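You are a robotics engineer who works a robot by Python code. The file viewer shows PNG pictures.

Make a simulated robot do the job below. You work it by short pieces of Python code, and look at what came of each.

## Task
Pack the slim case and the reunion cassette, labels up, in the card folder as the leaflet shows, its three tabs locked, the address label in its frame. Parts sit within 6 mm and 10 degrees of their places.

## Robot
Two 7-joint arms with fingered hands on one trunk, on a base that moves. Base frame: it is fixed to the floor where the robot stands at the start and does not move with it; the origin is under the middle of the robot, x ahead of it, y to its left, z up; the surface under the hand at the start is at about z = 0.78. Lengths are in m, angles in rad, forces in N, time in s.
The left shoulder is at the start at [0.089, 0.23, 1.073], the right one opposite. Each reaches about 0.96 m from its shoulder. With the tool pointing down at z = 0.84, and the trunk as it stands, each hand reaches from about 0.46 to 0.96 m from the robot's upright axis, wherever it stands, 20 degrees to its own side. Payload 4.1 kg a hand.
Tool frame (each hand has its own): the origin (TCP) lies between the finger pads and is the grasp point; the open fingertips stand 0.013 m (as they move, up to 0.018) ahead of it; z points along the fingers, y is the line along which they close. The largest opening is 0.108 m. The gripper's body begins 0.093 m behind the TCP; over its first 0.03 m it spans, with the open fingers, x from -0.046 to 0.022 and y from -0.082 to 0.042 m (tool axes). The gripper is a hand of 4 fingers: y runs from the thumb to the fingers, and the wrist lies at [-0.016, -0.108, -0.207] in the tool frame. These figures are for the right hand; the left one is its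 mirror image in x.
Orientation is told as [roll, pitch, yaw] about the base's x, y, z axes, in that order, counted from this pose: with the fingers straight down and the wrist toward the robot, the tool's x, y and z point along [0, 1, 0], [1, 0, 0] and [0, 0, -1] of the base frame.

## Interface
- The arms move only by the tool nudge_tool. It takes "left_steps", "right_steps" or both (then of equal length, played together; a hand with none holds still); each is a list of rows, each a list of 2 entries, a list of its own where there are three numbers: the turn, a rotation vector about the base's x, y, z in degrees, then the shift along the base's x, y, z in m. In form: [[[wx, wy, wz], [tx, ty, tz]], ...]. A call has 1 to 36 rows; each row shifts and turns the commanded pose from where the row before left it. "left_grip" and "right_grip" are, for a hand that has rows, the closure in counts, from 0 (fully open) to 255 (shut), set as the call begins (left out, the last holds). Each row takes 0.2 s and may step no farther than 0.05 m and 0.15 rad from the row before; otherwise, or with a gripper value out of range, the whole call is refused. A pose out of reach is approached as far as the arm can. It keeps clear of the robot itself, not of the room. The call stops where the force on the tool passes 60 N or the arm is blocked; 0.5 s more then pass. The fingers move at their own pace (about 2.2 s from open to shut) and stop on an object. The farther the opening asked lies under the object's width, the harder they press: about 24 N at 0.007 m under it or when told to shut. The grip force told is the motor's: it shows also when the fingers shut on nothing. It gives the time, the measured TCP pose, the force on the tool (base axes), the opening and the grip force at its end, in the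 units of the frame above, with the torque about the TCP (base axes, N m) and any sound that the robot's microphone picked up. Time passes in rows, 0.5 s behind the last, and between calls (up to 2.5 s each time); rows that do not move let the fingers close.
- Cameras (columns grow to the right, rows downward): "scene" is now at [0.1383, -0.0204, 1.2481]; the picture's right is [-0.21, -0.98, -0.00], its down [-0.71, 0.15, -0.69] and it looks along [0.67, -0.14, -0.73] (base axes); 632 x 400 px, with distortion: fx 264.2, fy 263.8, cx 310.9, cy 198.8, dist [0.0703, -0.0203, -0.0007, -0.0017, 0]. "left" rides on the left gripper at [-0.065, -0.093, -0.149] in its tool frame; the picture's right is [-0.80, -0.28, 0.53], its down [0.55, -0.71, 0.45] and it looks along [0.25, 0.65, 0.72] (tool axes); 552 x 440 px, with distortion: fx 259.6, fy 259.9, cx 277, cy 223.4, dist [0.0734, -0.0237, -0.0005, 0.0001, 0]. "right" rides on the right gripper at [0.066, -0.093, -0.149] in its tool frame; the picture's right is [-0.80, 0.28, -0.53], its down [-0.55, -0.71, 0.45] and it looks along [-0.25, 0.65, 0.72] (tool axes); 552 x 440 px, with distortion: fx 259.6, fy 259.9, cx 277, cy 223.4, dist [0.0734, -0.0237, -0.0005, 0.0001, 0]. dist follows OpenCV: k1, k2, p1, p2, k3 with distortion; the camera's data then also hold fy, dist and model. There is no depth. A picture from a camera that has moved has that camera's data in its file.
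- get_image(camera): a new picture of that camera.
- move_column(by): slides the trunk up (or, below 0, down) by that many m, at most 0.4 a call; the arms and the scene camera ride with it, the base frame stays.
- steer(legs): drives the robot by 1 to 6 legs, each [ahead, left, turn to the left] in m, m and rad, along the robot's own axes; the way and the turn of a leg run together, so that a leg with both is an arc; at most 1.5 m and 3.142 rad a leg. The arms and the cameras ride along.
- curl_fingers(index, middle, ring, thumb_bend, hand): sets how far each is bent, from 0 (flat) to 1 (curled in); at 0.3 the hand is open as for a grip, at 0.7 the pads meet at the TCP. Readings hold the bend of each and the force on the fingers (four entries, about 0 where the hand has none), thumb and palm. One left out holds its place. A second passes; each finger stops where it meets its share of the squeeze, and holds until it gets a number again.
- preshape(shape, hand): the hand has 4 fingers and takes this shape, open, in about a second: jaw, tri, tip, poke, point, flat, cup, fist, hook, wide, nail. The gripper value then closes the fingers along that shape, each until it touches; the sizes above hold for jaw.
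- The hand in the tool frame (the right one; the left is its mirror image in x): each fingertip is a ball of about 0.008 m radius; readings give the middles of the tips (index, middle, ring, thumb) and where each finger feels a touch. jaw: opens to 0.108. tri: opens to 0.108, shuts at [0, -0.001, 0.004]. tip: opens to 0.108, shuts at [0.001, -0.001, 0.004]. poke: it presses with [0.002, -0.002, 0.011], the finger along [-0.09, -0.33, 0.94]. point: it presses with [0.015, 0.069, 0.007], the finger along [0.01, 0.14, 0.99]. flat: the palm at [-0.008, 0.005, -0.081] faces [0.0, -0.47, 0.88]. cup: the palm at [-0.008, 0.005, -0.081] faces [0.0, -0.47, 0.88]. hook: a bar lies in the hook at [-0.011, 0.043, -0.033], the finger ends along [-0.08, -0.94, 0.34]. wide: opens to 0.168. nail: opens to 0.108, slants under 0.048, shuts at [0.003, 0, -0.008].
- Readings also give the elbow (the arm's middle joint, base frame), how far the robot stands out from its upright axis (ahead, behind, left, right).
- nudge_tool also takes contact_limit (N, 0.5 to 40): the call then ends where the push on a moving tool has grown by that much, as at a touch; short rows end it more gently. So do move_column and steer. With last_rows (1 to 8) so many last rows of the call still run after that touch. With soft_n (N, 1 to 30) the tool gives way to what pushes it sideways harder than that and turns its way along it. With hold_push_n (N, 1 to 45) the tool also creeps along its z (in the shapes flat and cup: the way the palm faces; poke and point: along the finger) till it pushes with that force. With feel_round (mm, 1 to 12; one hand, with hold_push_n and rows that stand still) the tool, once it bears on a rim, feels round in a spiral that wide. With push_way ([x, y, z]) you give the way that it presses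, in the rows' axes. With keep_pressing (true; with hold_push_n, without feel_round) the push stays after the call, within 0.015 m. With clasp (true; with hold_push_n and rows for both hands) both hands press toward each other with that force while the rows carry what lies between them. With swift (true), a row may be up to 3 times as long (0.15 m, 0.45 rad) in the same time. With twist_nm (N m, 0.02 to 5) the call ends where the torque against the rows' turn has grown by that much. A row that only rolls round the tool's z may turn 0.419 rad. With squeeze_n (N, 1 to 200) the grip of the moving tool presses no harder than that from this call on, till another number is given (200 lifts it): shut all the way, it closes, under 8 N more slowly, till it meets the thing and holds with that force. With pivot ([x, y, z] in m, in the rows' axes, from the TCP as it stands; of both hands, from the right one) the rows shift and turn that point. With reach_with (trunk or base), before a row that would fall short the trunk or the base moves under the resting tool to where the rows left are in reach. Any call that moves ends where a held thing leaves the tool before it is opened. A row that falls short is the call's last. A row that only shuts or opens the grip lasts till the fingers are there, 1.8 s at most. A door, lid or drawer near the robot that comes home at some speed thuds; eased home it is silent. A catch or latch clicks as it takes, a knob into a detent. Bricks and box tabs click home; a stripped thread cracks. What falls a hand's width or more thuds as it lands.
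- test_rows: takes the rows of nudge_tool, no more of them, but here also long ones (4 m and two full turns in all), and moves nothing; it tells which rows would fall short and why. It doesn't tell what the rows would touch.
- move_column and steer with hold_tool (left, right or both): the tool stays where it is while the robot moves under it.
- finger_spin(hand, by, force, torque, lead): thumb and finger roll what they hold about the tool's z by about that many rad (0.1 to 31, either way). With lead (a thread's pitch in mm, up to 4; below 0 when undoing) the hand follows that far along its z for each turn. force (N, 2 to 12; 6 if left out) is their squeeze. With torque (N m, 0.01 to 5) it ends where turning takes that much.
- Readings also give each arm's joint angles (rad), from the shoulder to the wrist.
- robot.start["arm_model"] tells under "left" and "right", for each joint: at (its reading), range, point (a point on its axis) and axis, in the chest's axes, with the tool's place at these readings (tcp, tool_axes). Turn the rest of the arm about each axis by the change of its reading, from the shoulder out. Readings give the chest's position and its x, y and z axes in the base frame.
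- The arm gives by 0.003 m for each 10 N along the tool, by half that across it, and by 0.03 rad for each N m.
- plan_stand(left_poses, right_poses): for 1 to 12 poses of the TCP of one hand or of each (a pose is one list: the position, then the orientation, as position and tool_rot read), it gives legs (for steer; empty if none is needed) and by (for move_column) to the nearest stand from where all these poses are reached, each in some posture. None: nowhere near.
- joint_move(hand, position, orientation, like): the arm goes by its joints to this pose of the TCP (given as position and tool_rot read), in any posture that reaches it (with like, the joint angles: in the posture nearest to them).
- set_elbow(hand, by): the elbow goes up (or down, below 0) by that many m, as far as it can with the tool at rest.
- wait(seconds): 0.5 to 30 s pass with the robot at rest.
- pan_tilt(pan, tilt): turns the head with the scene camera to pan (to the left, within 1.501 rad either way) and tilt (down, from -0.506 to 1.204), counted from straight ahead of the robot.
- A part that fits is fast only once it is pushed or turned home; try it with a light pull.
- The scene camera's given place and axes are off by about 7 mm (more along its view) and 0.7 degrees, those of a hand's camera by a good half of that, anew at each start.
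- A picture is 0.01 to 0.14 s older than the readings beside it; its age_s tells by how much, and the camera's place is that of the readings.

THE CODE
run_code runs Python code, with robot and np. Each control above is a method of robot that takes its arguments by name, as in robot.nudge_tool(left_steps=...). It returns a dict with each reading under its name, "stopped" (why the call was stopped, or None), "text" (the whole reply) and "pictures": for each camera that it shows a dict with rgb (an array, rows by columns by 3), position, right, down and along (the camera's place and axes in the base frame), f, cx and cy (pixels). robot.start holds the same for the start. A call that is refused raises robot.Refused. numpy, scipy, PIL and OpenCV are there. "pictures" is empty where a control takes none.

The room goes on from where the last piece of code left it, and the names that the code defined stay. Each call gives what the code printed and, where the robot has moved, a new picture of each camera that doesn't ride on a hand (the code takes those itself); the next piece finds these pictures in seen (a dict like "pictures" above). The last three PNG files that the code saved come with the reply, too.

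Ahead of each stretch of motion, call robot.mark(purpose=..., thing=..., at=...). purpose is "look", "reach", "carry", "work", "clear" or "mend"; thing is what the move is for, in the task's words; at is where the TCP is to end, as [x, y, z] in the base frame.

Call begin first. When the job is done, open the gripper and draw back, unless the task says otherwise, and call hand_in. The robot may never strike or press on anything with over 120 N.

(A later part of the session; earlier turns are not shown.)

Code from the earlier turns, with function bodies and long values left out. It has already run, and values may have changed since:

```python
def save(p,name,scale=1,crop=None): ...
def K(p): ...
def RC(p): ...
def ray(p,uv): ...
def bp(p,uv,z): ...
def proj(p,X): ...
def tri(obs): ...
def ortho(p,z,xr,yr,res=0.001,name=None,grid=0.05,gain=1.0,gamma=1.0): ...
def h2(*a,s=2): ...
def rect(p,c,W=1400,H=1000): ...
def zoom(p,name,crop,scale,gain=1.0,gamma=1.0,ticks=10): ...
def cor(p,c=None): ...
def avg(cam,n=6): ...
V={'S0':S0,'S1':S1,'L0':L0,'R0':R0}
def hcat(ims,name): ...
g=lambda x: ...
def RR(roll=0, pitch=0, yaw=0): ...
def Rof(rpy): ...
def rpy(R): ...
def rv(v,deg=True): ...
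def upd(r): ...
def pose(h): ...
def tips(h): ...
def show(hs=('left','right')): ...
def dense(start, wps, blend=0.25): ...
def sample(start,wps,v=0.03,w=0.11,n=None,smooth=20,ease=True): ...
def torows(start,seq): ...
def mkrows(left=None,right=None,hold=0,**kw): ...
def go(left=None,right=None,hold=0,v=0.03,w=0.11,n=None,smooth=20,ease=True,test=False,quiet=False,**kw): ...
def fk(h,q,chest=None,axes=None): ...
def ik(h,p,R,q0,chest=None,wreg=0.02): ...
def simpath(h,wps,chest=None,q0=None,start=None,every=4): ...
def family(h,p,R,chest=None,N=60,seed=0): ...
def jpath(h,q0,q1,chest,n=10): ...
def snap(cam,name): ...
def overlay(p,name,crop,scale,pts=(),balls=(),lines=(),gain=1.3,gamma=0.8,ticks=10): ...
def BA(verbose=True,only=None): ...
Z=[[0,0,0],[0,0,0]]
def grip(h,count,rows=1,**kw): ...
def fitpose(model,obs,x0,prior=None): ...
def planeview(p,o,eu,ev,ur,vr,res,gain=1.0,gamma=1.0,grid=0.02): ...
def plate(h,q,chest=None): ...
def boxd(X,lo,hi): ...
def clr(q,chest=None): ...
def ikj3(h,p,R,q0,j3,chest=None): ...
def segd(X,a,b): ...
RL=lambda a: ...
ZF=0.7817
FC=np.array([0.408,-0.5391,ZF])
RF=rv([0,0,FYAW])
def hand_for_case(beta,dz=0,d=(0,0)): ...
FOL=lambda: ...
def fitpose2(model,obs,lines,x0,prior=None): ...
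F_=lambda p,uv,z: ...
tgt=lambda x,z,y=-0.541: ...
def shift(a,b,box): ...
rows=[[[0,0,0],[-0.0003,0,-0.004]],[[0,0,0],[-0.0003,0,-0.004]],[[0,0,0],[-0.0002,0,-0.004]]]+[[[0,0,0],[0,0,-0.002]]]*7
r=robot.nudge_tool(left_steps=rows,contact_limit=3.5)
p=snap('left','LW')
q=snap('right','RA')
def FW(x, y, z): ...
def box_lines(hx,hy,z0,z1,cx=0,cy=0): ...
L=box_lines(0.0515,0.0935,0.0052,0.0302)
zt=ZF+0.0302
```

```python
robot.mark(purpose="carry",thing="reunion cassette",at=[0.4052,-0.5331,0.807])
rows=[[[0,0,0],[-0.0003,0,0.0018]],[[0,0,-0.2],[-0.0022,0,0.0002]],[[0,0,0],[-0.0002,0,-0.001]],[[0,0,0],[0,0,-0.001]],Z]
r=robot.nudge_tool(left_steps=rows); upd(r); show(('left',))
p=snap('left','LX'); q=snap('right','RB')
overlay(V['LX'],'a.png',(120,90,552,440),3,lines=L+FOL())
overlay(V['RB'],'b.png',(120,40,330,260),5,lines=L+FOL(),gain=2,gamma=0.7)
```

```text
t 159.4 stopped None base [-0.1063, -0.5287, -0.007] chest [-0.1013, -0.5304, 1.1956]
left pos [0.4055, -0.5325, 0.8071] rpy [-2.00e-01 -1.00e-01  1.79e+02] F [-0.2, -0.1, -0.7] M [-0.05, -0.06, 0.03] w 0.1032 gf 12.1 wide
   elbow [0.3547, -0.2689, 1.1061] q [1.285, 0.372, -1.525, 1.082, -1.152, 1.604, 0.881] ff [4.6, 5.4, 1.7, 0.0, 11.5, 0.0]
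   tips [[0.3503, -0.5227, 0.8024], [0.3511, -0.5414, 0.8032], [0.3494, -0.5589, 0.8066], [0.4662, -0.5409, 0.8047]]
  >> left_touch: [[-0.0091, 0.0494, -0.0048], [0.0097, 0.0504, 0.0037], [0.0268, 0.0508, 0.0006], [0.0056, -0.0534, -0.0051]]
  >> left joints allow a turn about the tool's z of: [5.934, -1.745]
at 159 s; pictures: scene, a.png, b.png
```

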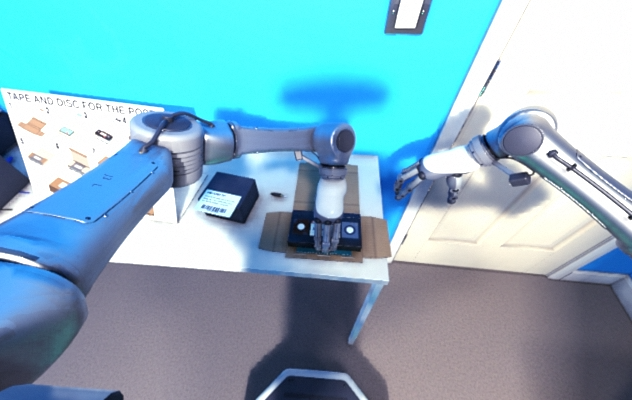

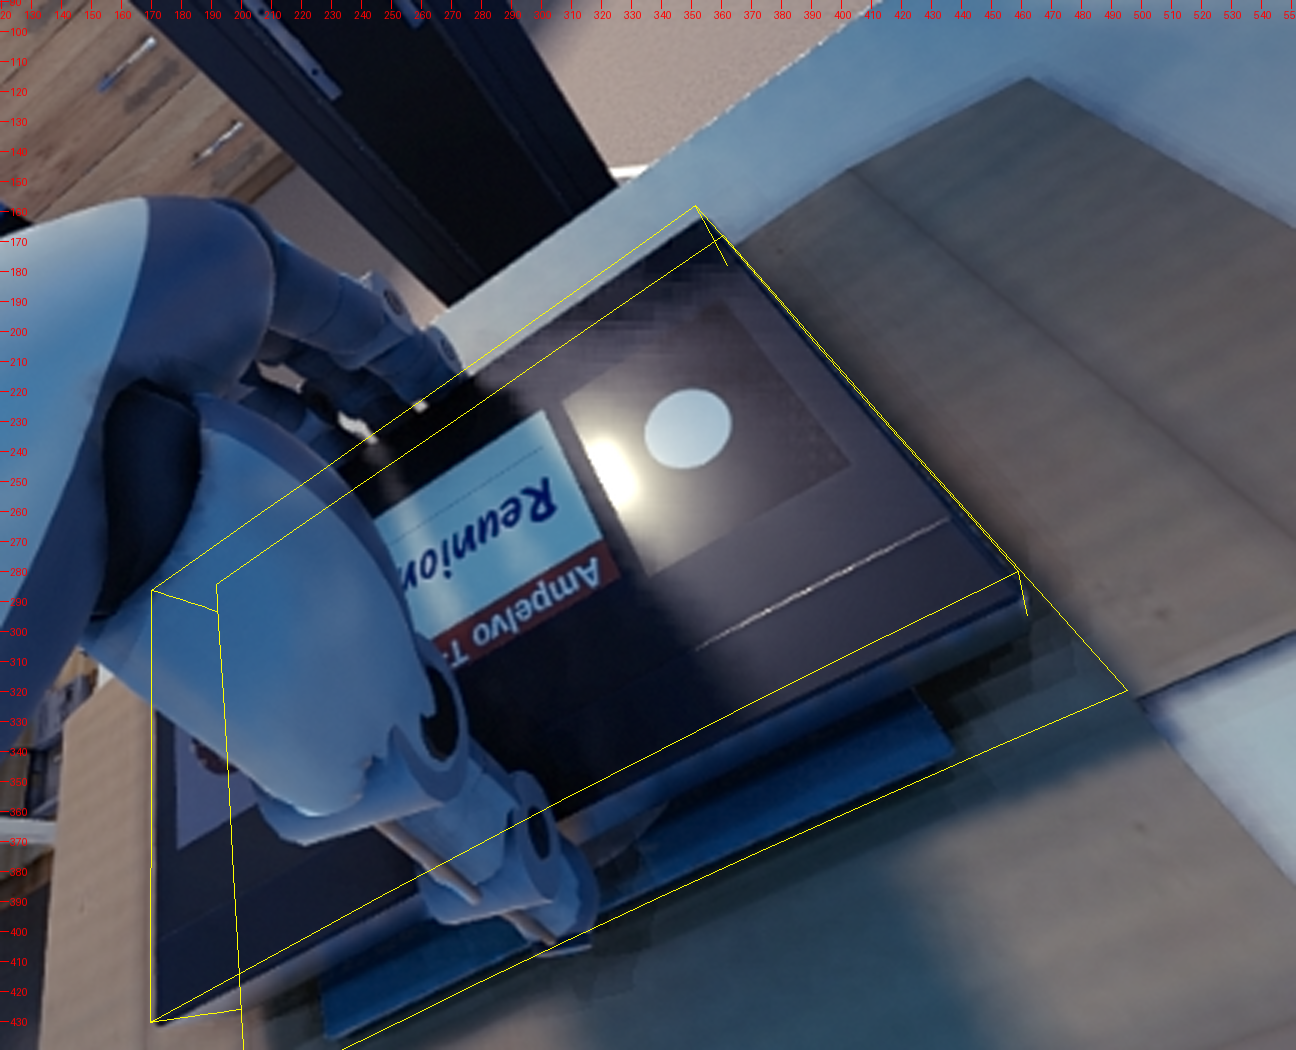

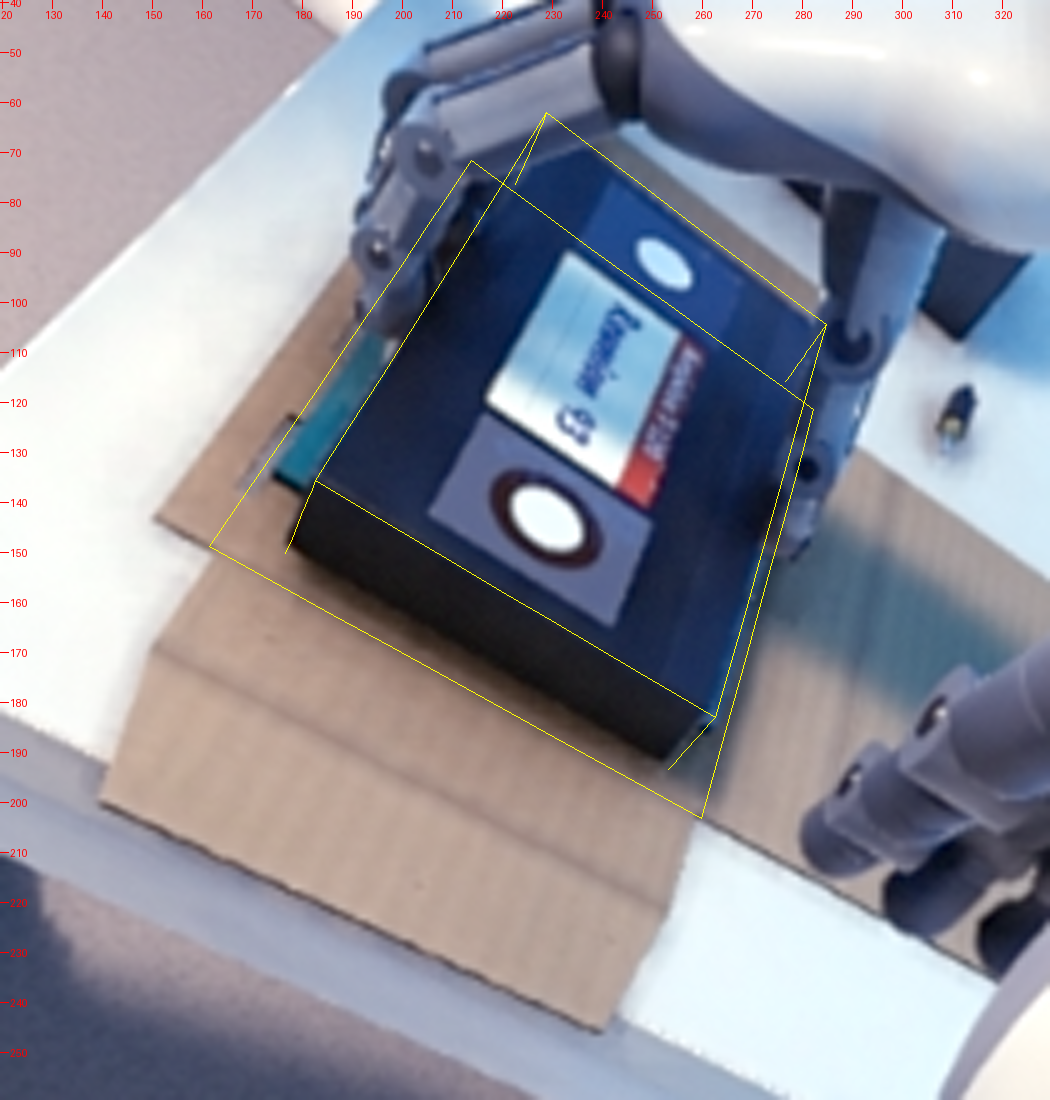

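```python
robot.mark(purpose="clear",thing="reunion cassette",at=[0.4055,-0.5325,0.8065])
r=robot.nudge_tool(left_steps=[[[0,0,0],[0,0,-0.0005]],Z,Z],left_grip=72); upd(r); show(('left',))
p=snap('left','LY'); q=snap('right','RC')
overlay(V['LY'],'a.png',(120,90,552,440),3,lines=L+FOL())
overlay(V['RC'],'b.png',(120,40,330,260),5,lines=L+FOL(),gain=2,gamma=0.7)
```

```text
t 161.0 stopped None base [-0.1063, -0.5288, -0.007] chest [-0.1015, -0.5305, 1.1956]
left pos [0.407, -0.5329, 0.8072] rpy [-2.00e-01 -1.00e-01  1.79e+02] F [-0.1, -0.6, -0.4] M [-0.01, 0.01, 0.0] w 0.1219 gf 0.0 wide
   elbow [0.3555, -0.2728, 1.1075] q [1.285, 0.37, -1.525, 1.079, -1.152, 1.604, 0.88] ff [0.0, 0.0, 0.0, 0.0, 0.0, 0.0]
   tips [[0.3389, -0.523, 0.8074], [0.3387, -0.5416, 0.807], [0.3371, -0.5598, 0.8098], [0.4743, -0.5422, 0.8083]]
  >> left_mean force: [0.21, -0.23, -0.02]
  >> right_mean force: [-0.3, 0.14, 0.13]
  >> left joints allow a turn about the tool's z of: [5.934, -1.745]
at 161 s; pictures: scene, a.png, b.png
```

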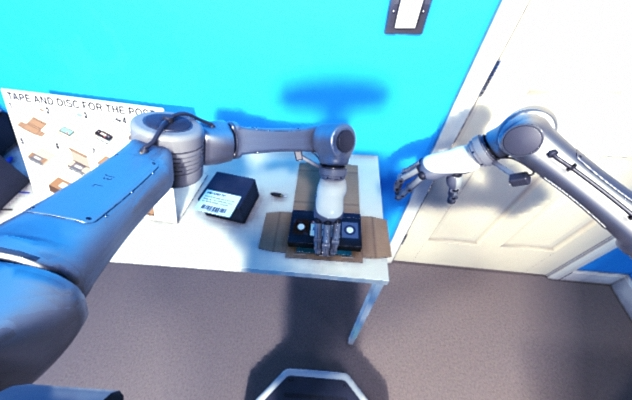

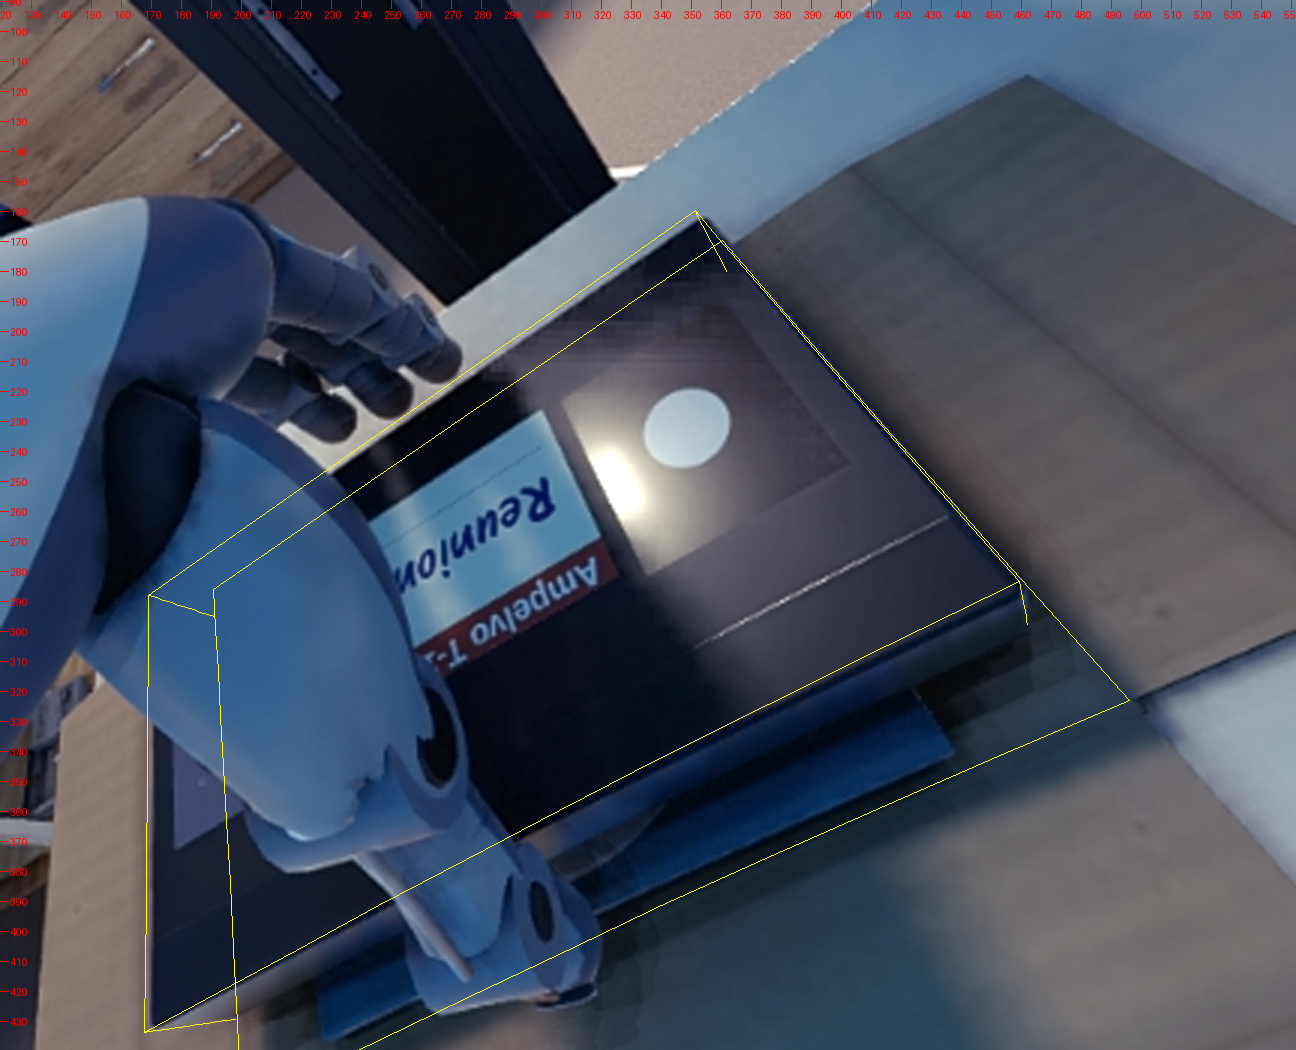

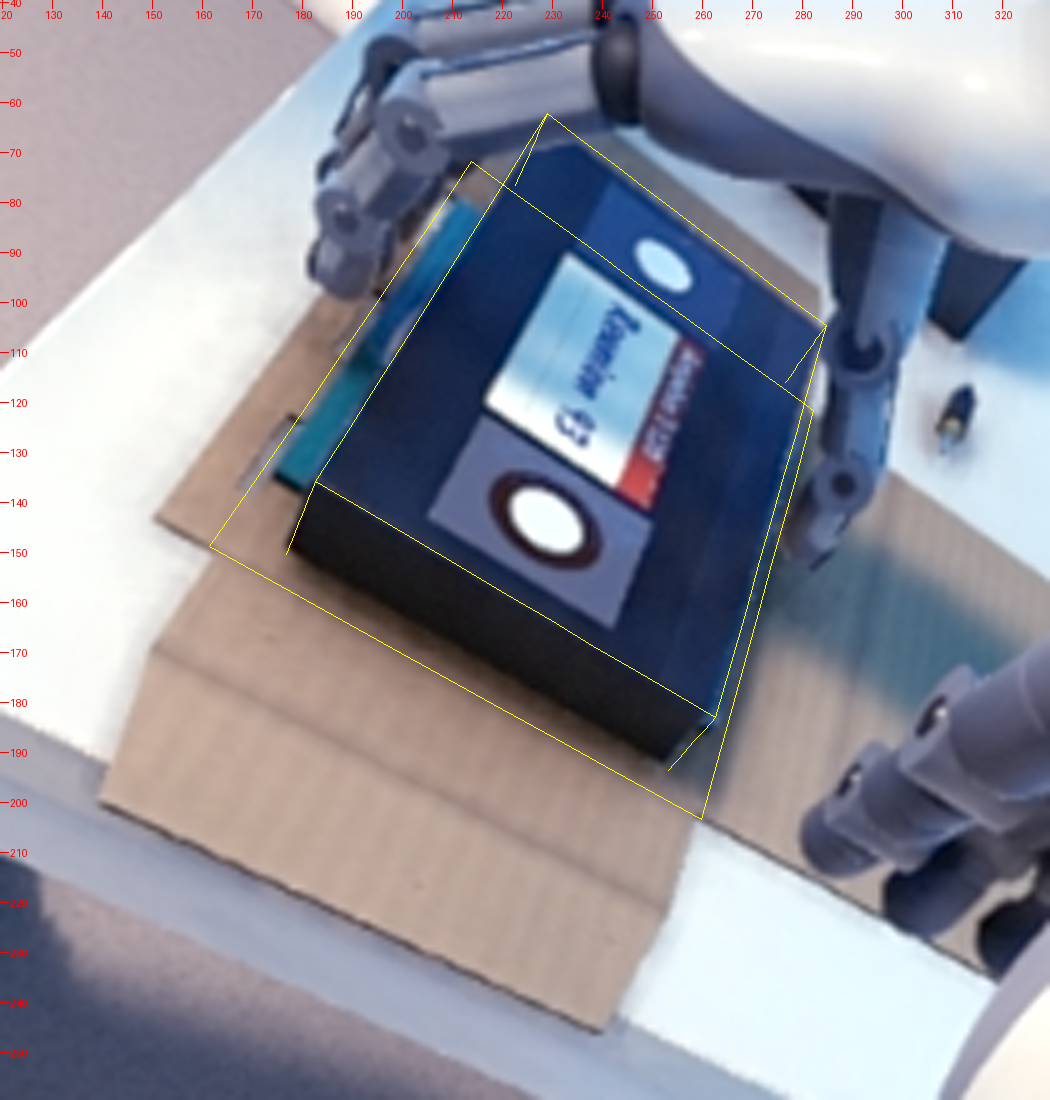

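```python
from PIL import Image
import numpy as np
ks=[k for k in V.keys()]
th=[]
for k in ks:
    im=Image.fromarray(np.clip(V[k]['rgb'],0,255).astype(np.uint8)).resize((184,140))
    from PIL import ImageDraw
    ImageDraw.Draw(im).text((2,2),k,fill=(255,255,0))
    th.append(im)
W=9
M=Image.new('RGB',(184*W,140*((len(th)+W-1)//W)))
for i,im in enumerate(th): M.paste(im,((i%W)*184,(i//W)*140))
M.save('a.png')
```

```text
at 161 s; pictures: a.png
```

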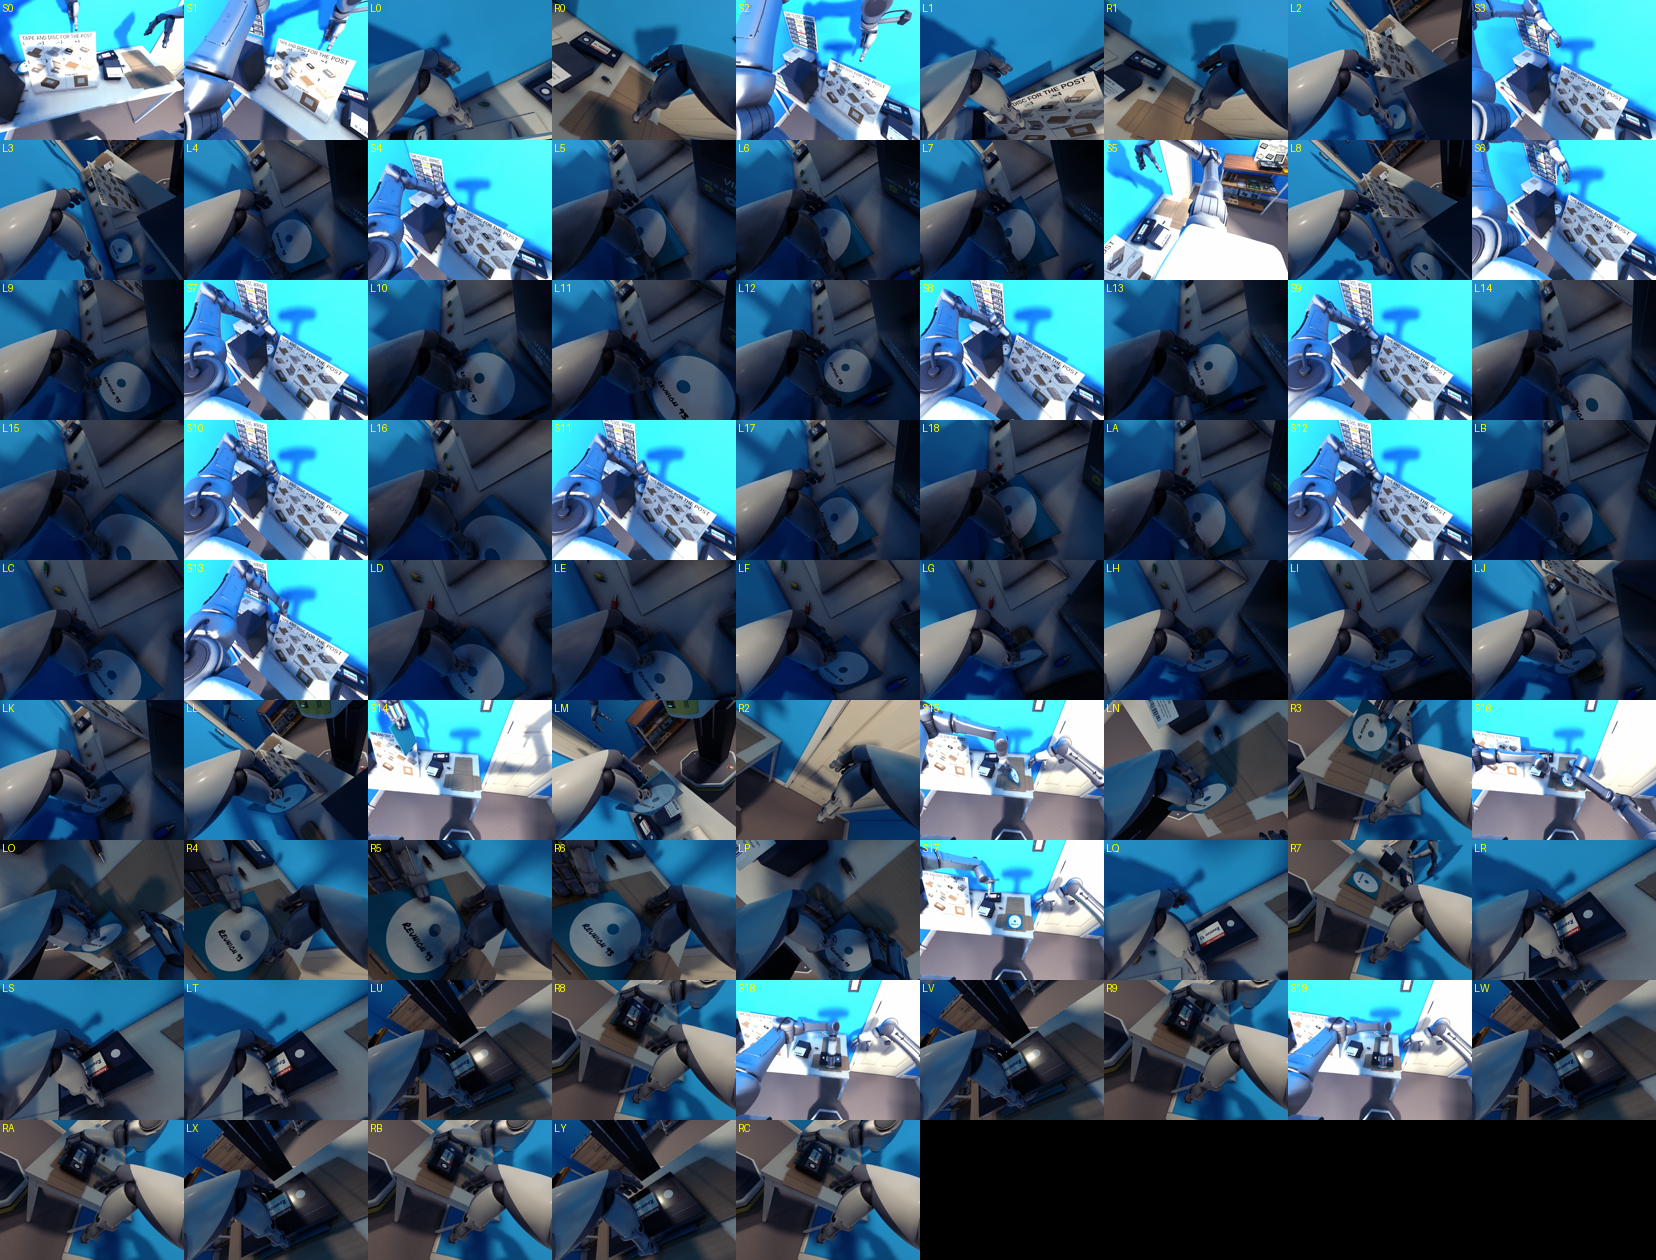

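```python
zoom(V['S0'],'a.png',(60,85,340,280),5,gain=0.9,gamma=1.3)
zoom(V['S1'],'b.png',(260,110,560,350),5,gain=0.9,gamma=1.3)
zoom(V['L1'],'c.png',(250,210,552,440),5,gain=1.4,gamma=0.9)
```

```text
at 161 s; pictures: a.png, b.png, c.png
```

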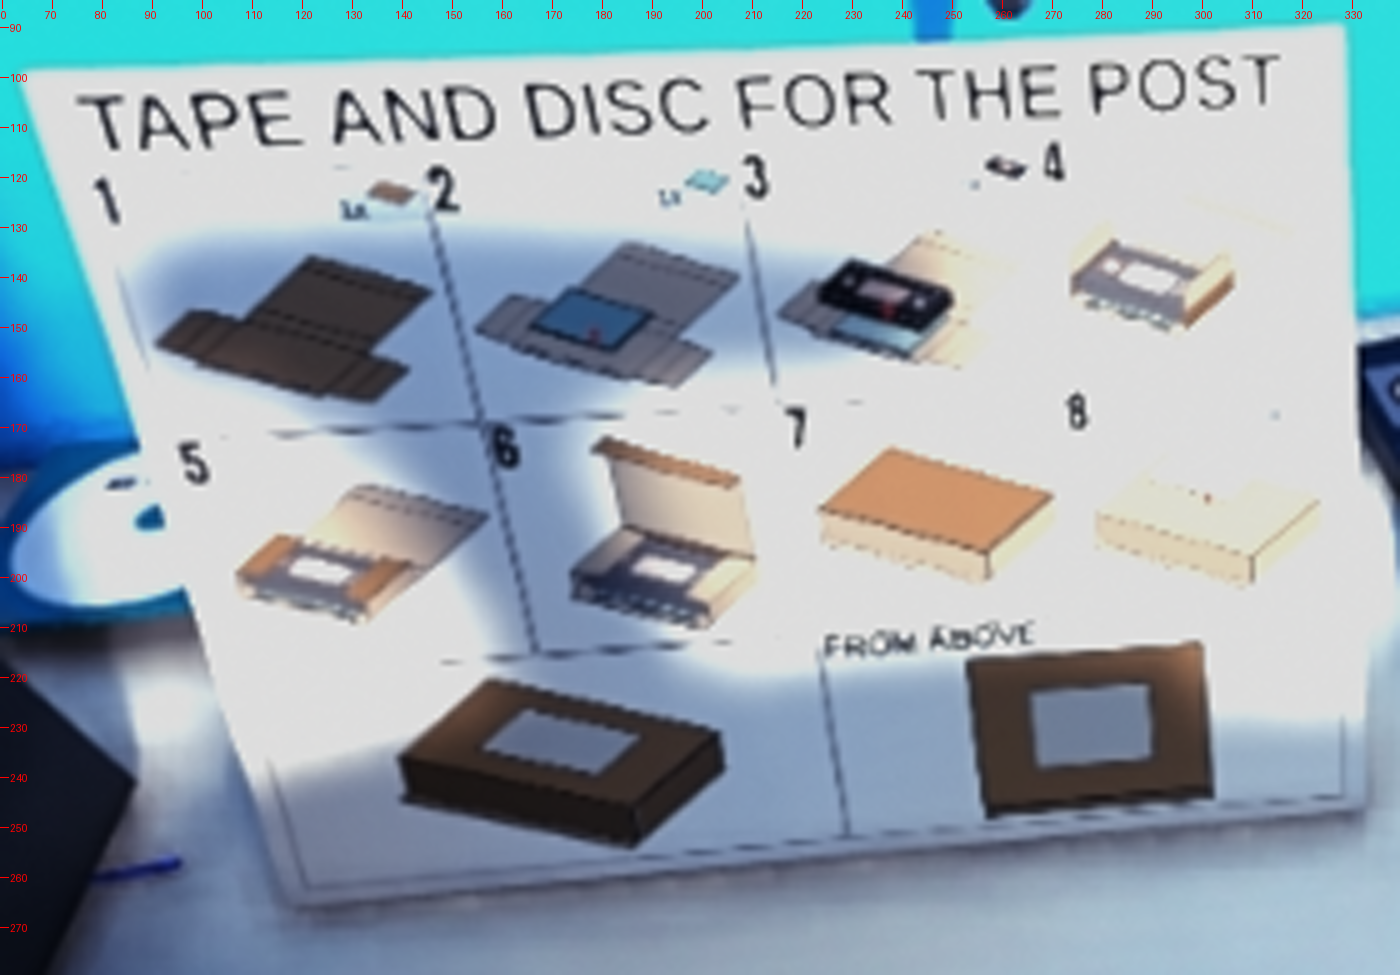

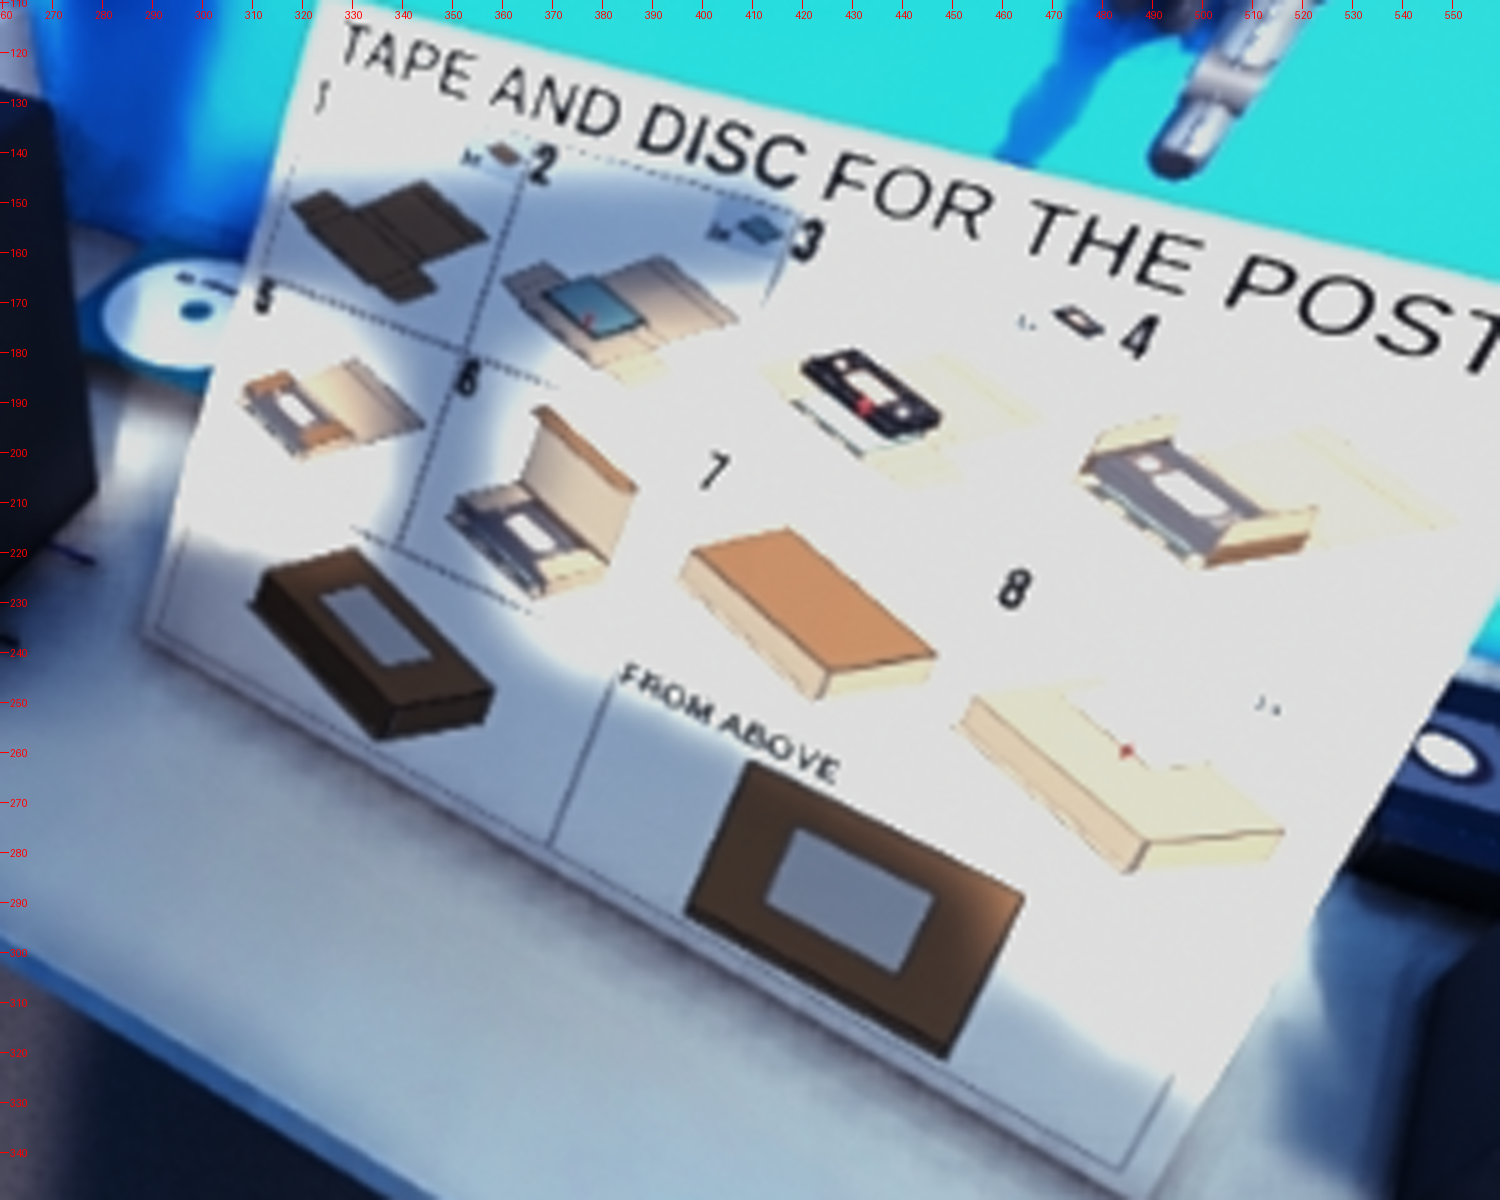

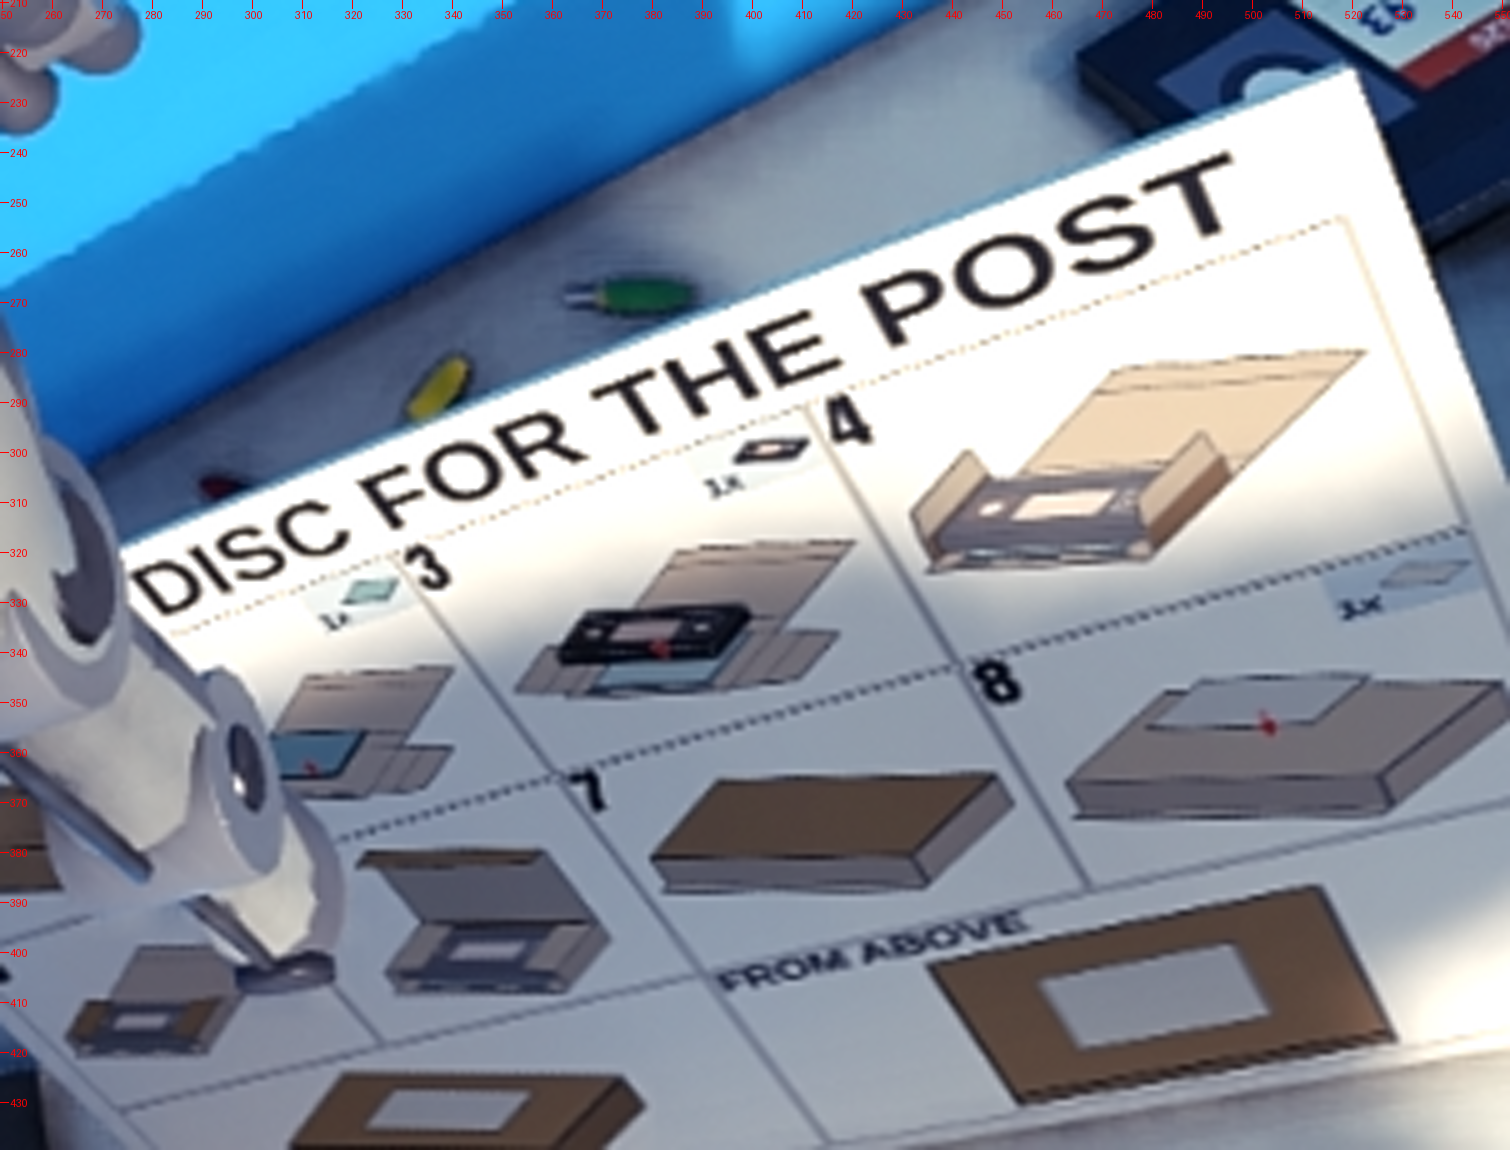

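```python
save(V['R4'],'a.png',2.5); save(V['LP'],'b.png',2.5); save(V['LO'],'c.png',2.5)
```

```text
at 161 s; pictures: a.png, b.png, c.png
```

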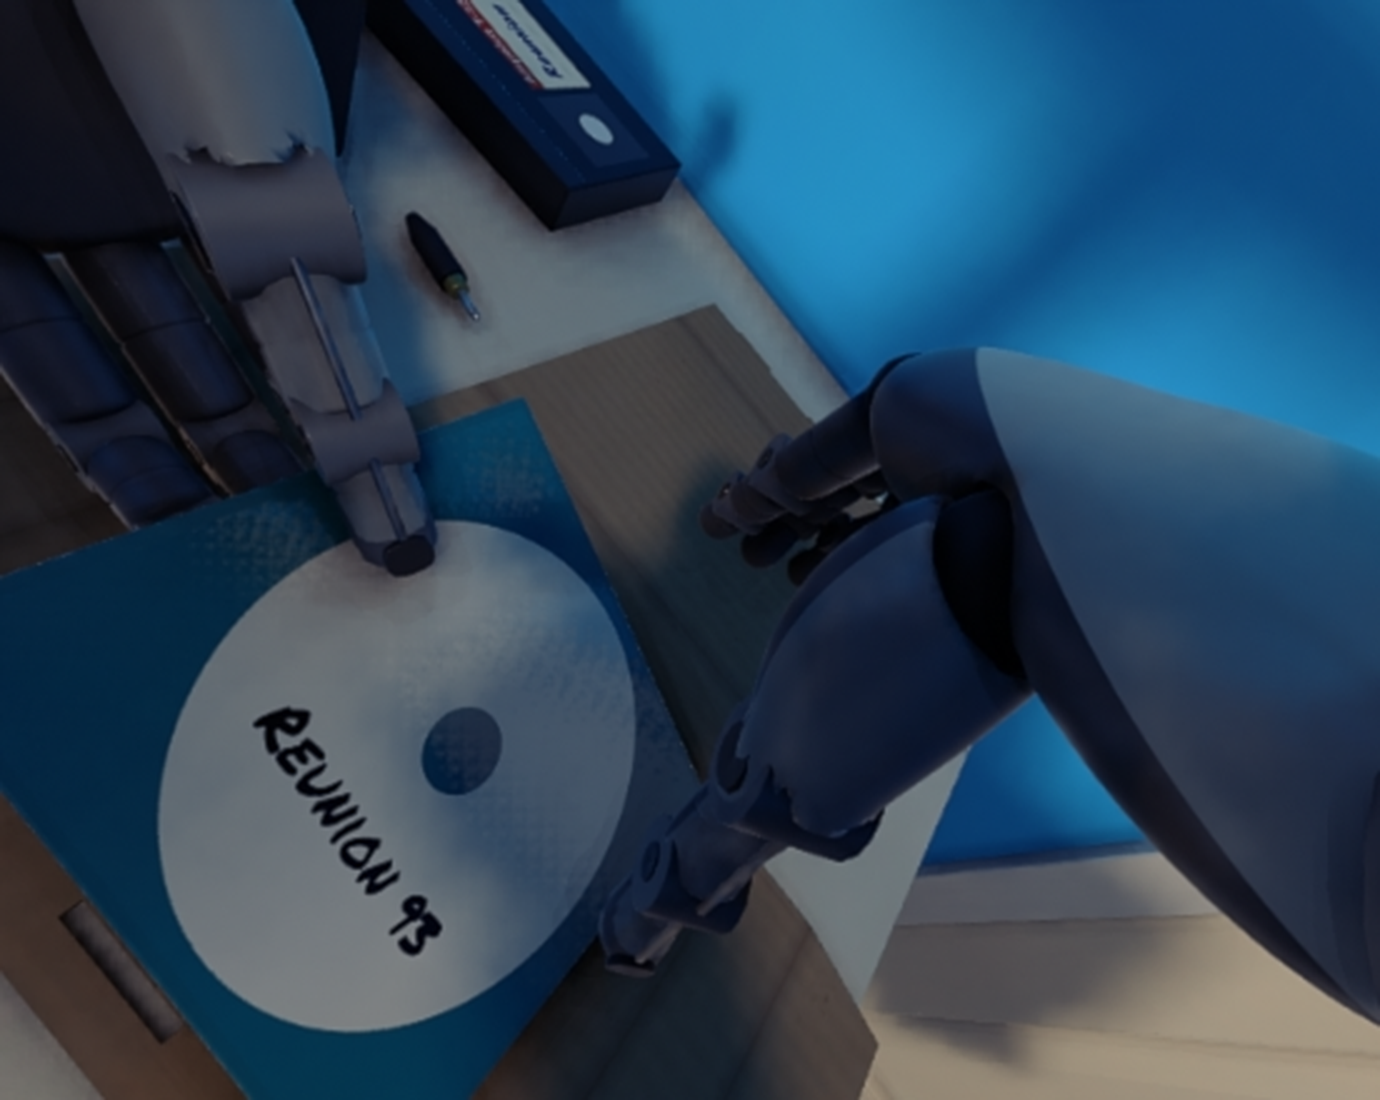

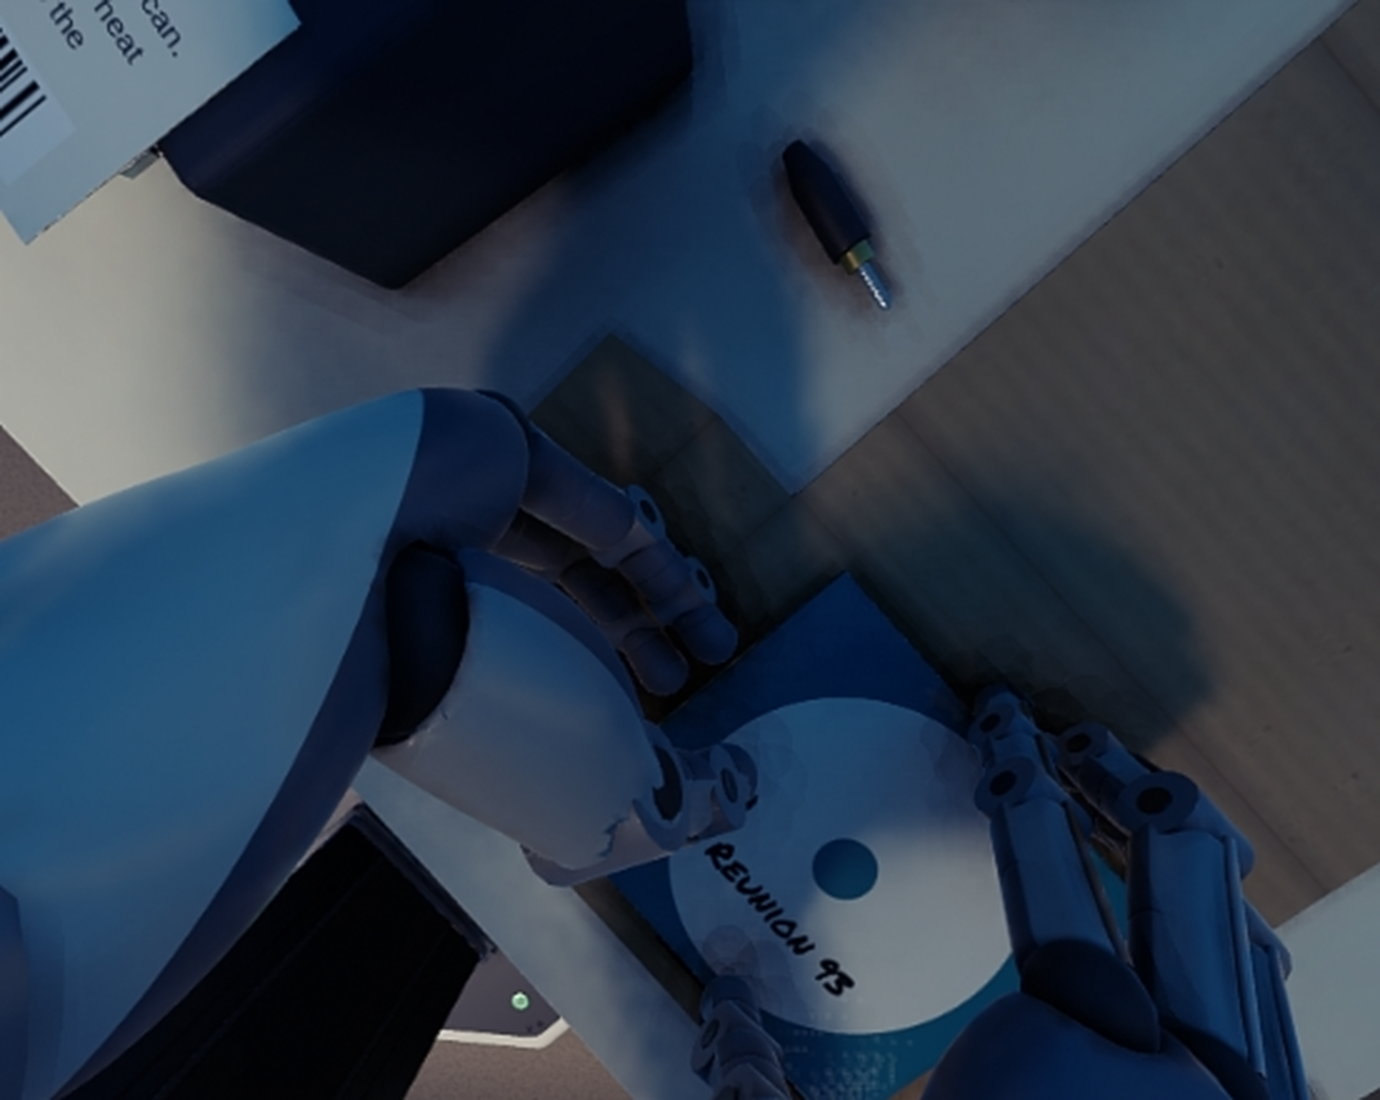

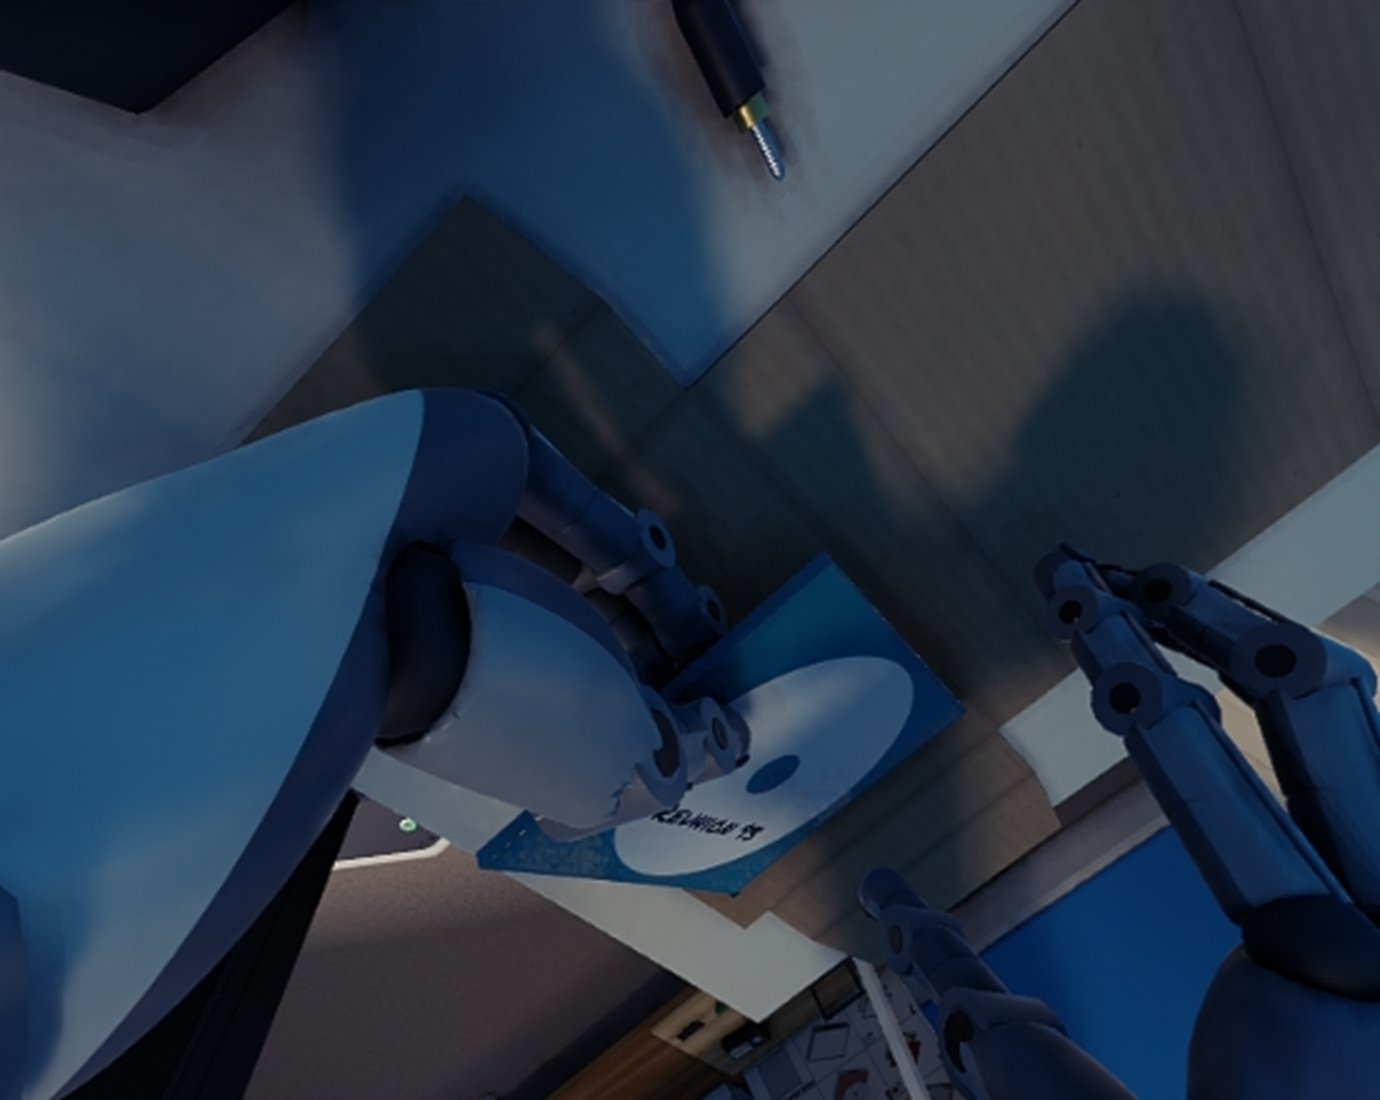

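```python
am=robot.start['arm_model']
for h in ('left','right'):
    print(h,[ (np.round(j['range'],2).tolist()) for j in am[h]['joints']] if 'joints' in am[h] else am[h].keys())
PT=np.array([-0.015,0.068,0.0])
Rh=RR(0,35,90)
tip=np.array([0.40,-0.50,0.865])
p0,R0=pose('left')
wps=[(p0+[0,0,0.04],R0),(tip-Rh@PT,Rh)]
print(wps[1][0])
print(simpath('left',wps))
try:
    print(go(left=wps,test=True))
except Exception as e: print('ERR',e)
```

```text
left dict_keys(['at', 'range', 'point', 'axis', 'slides', 'tcp', 'tool_axes'])
right dict_keys(['at', 'range', 'point', 'axis', 'slides', 'tcp', 'tool_axes'])
[ 0.385      -0.55570234  0.9040032 ]
0 [ 0.405 -0.532  0.818] err 0.000 q [ 1.3   0.38 -1.52  1.09 -1.14  1.61  0.89] elbow [ 0.358 -0.269  1.112] wrist [ 0.512 -0.55   1.026]
4 [ 0.403 -0.537  0.857] err 0.000 q [ 1.37  0.42 -1.5   1.24 -1.21  1.63  0.74] elbow [ 0.365 -0.262  1.144] wrist [ 0.487 -0.563  1.075]
8 [ 0.398 -0.543  0.872] err 0.000 q [ 1.41  0.46 -1.49  1.41 -1.34  1.6   0.49] elbow [ 0.367 -0.251  1.166] wrist [ 0.445 -0.567  1.1  ]
12 [ 0.392 -0.548  0.886] err 0.000 q [ 1.44  0.52 -1.47  1.58 -1.47  1.53  0.23] elbow [ 0.366 -0.233  1.185] wrist [ 0.406 -0.556  1.12 ]
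16 [ 0.386 -0.554  0.9  ] err 0.000 q [ 1.45  0.6  -1.45  1.73 -1.6   1.44 -0.05] elbow [ 0.362 -0.208  1.198] wrist [ 0.375 -0.533  1.133]
18 [ 0.385 -0.556  0.904] err 0.000 q [ 1.45  0.62 -1.45  1.76 -1.63  1.41 -0.13] elbow [ 0.36  -0.2    1.201] wrist [ 0.369 -0.526  1.136]
[ 1.45023655  0.61782036 -1.44885805  1.76481401 -1.63211419  1.41271347
 -0.12898577]
19 rows: every row is in reach
left fingertips at the last pose, as now bent (base frame): [[0.393, -0.499, 0.864], [0.375, -0.5, 0.863], [0.356, -0.496, 0.866], [0.376, -0.609, 0.944]]
{'stopped': None, 'text': 'every row is in reach\nleft fingertips at the last pose, as now bent (base frame): [[0.393, -0.499, 0.864], [0.375, -0.5, 0.863], [0.356, -0.496, 0.866], [0.376, -0.609, 0.944]]', 'every row is in reach': '', 'left fingertips at the last pose, as now bent (base frame)': [[0.393, -0.499, 0.864], [0.375, -0.5, 0.863], [0.356, -0.496, 0.866], [0.376, -0.609, 0.944]], 'pictures': {}}
at 161 s; pictures: scene
```

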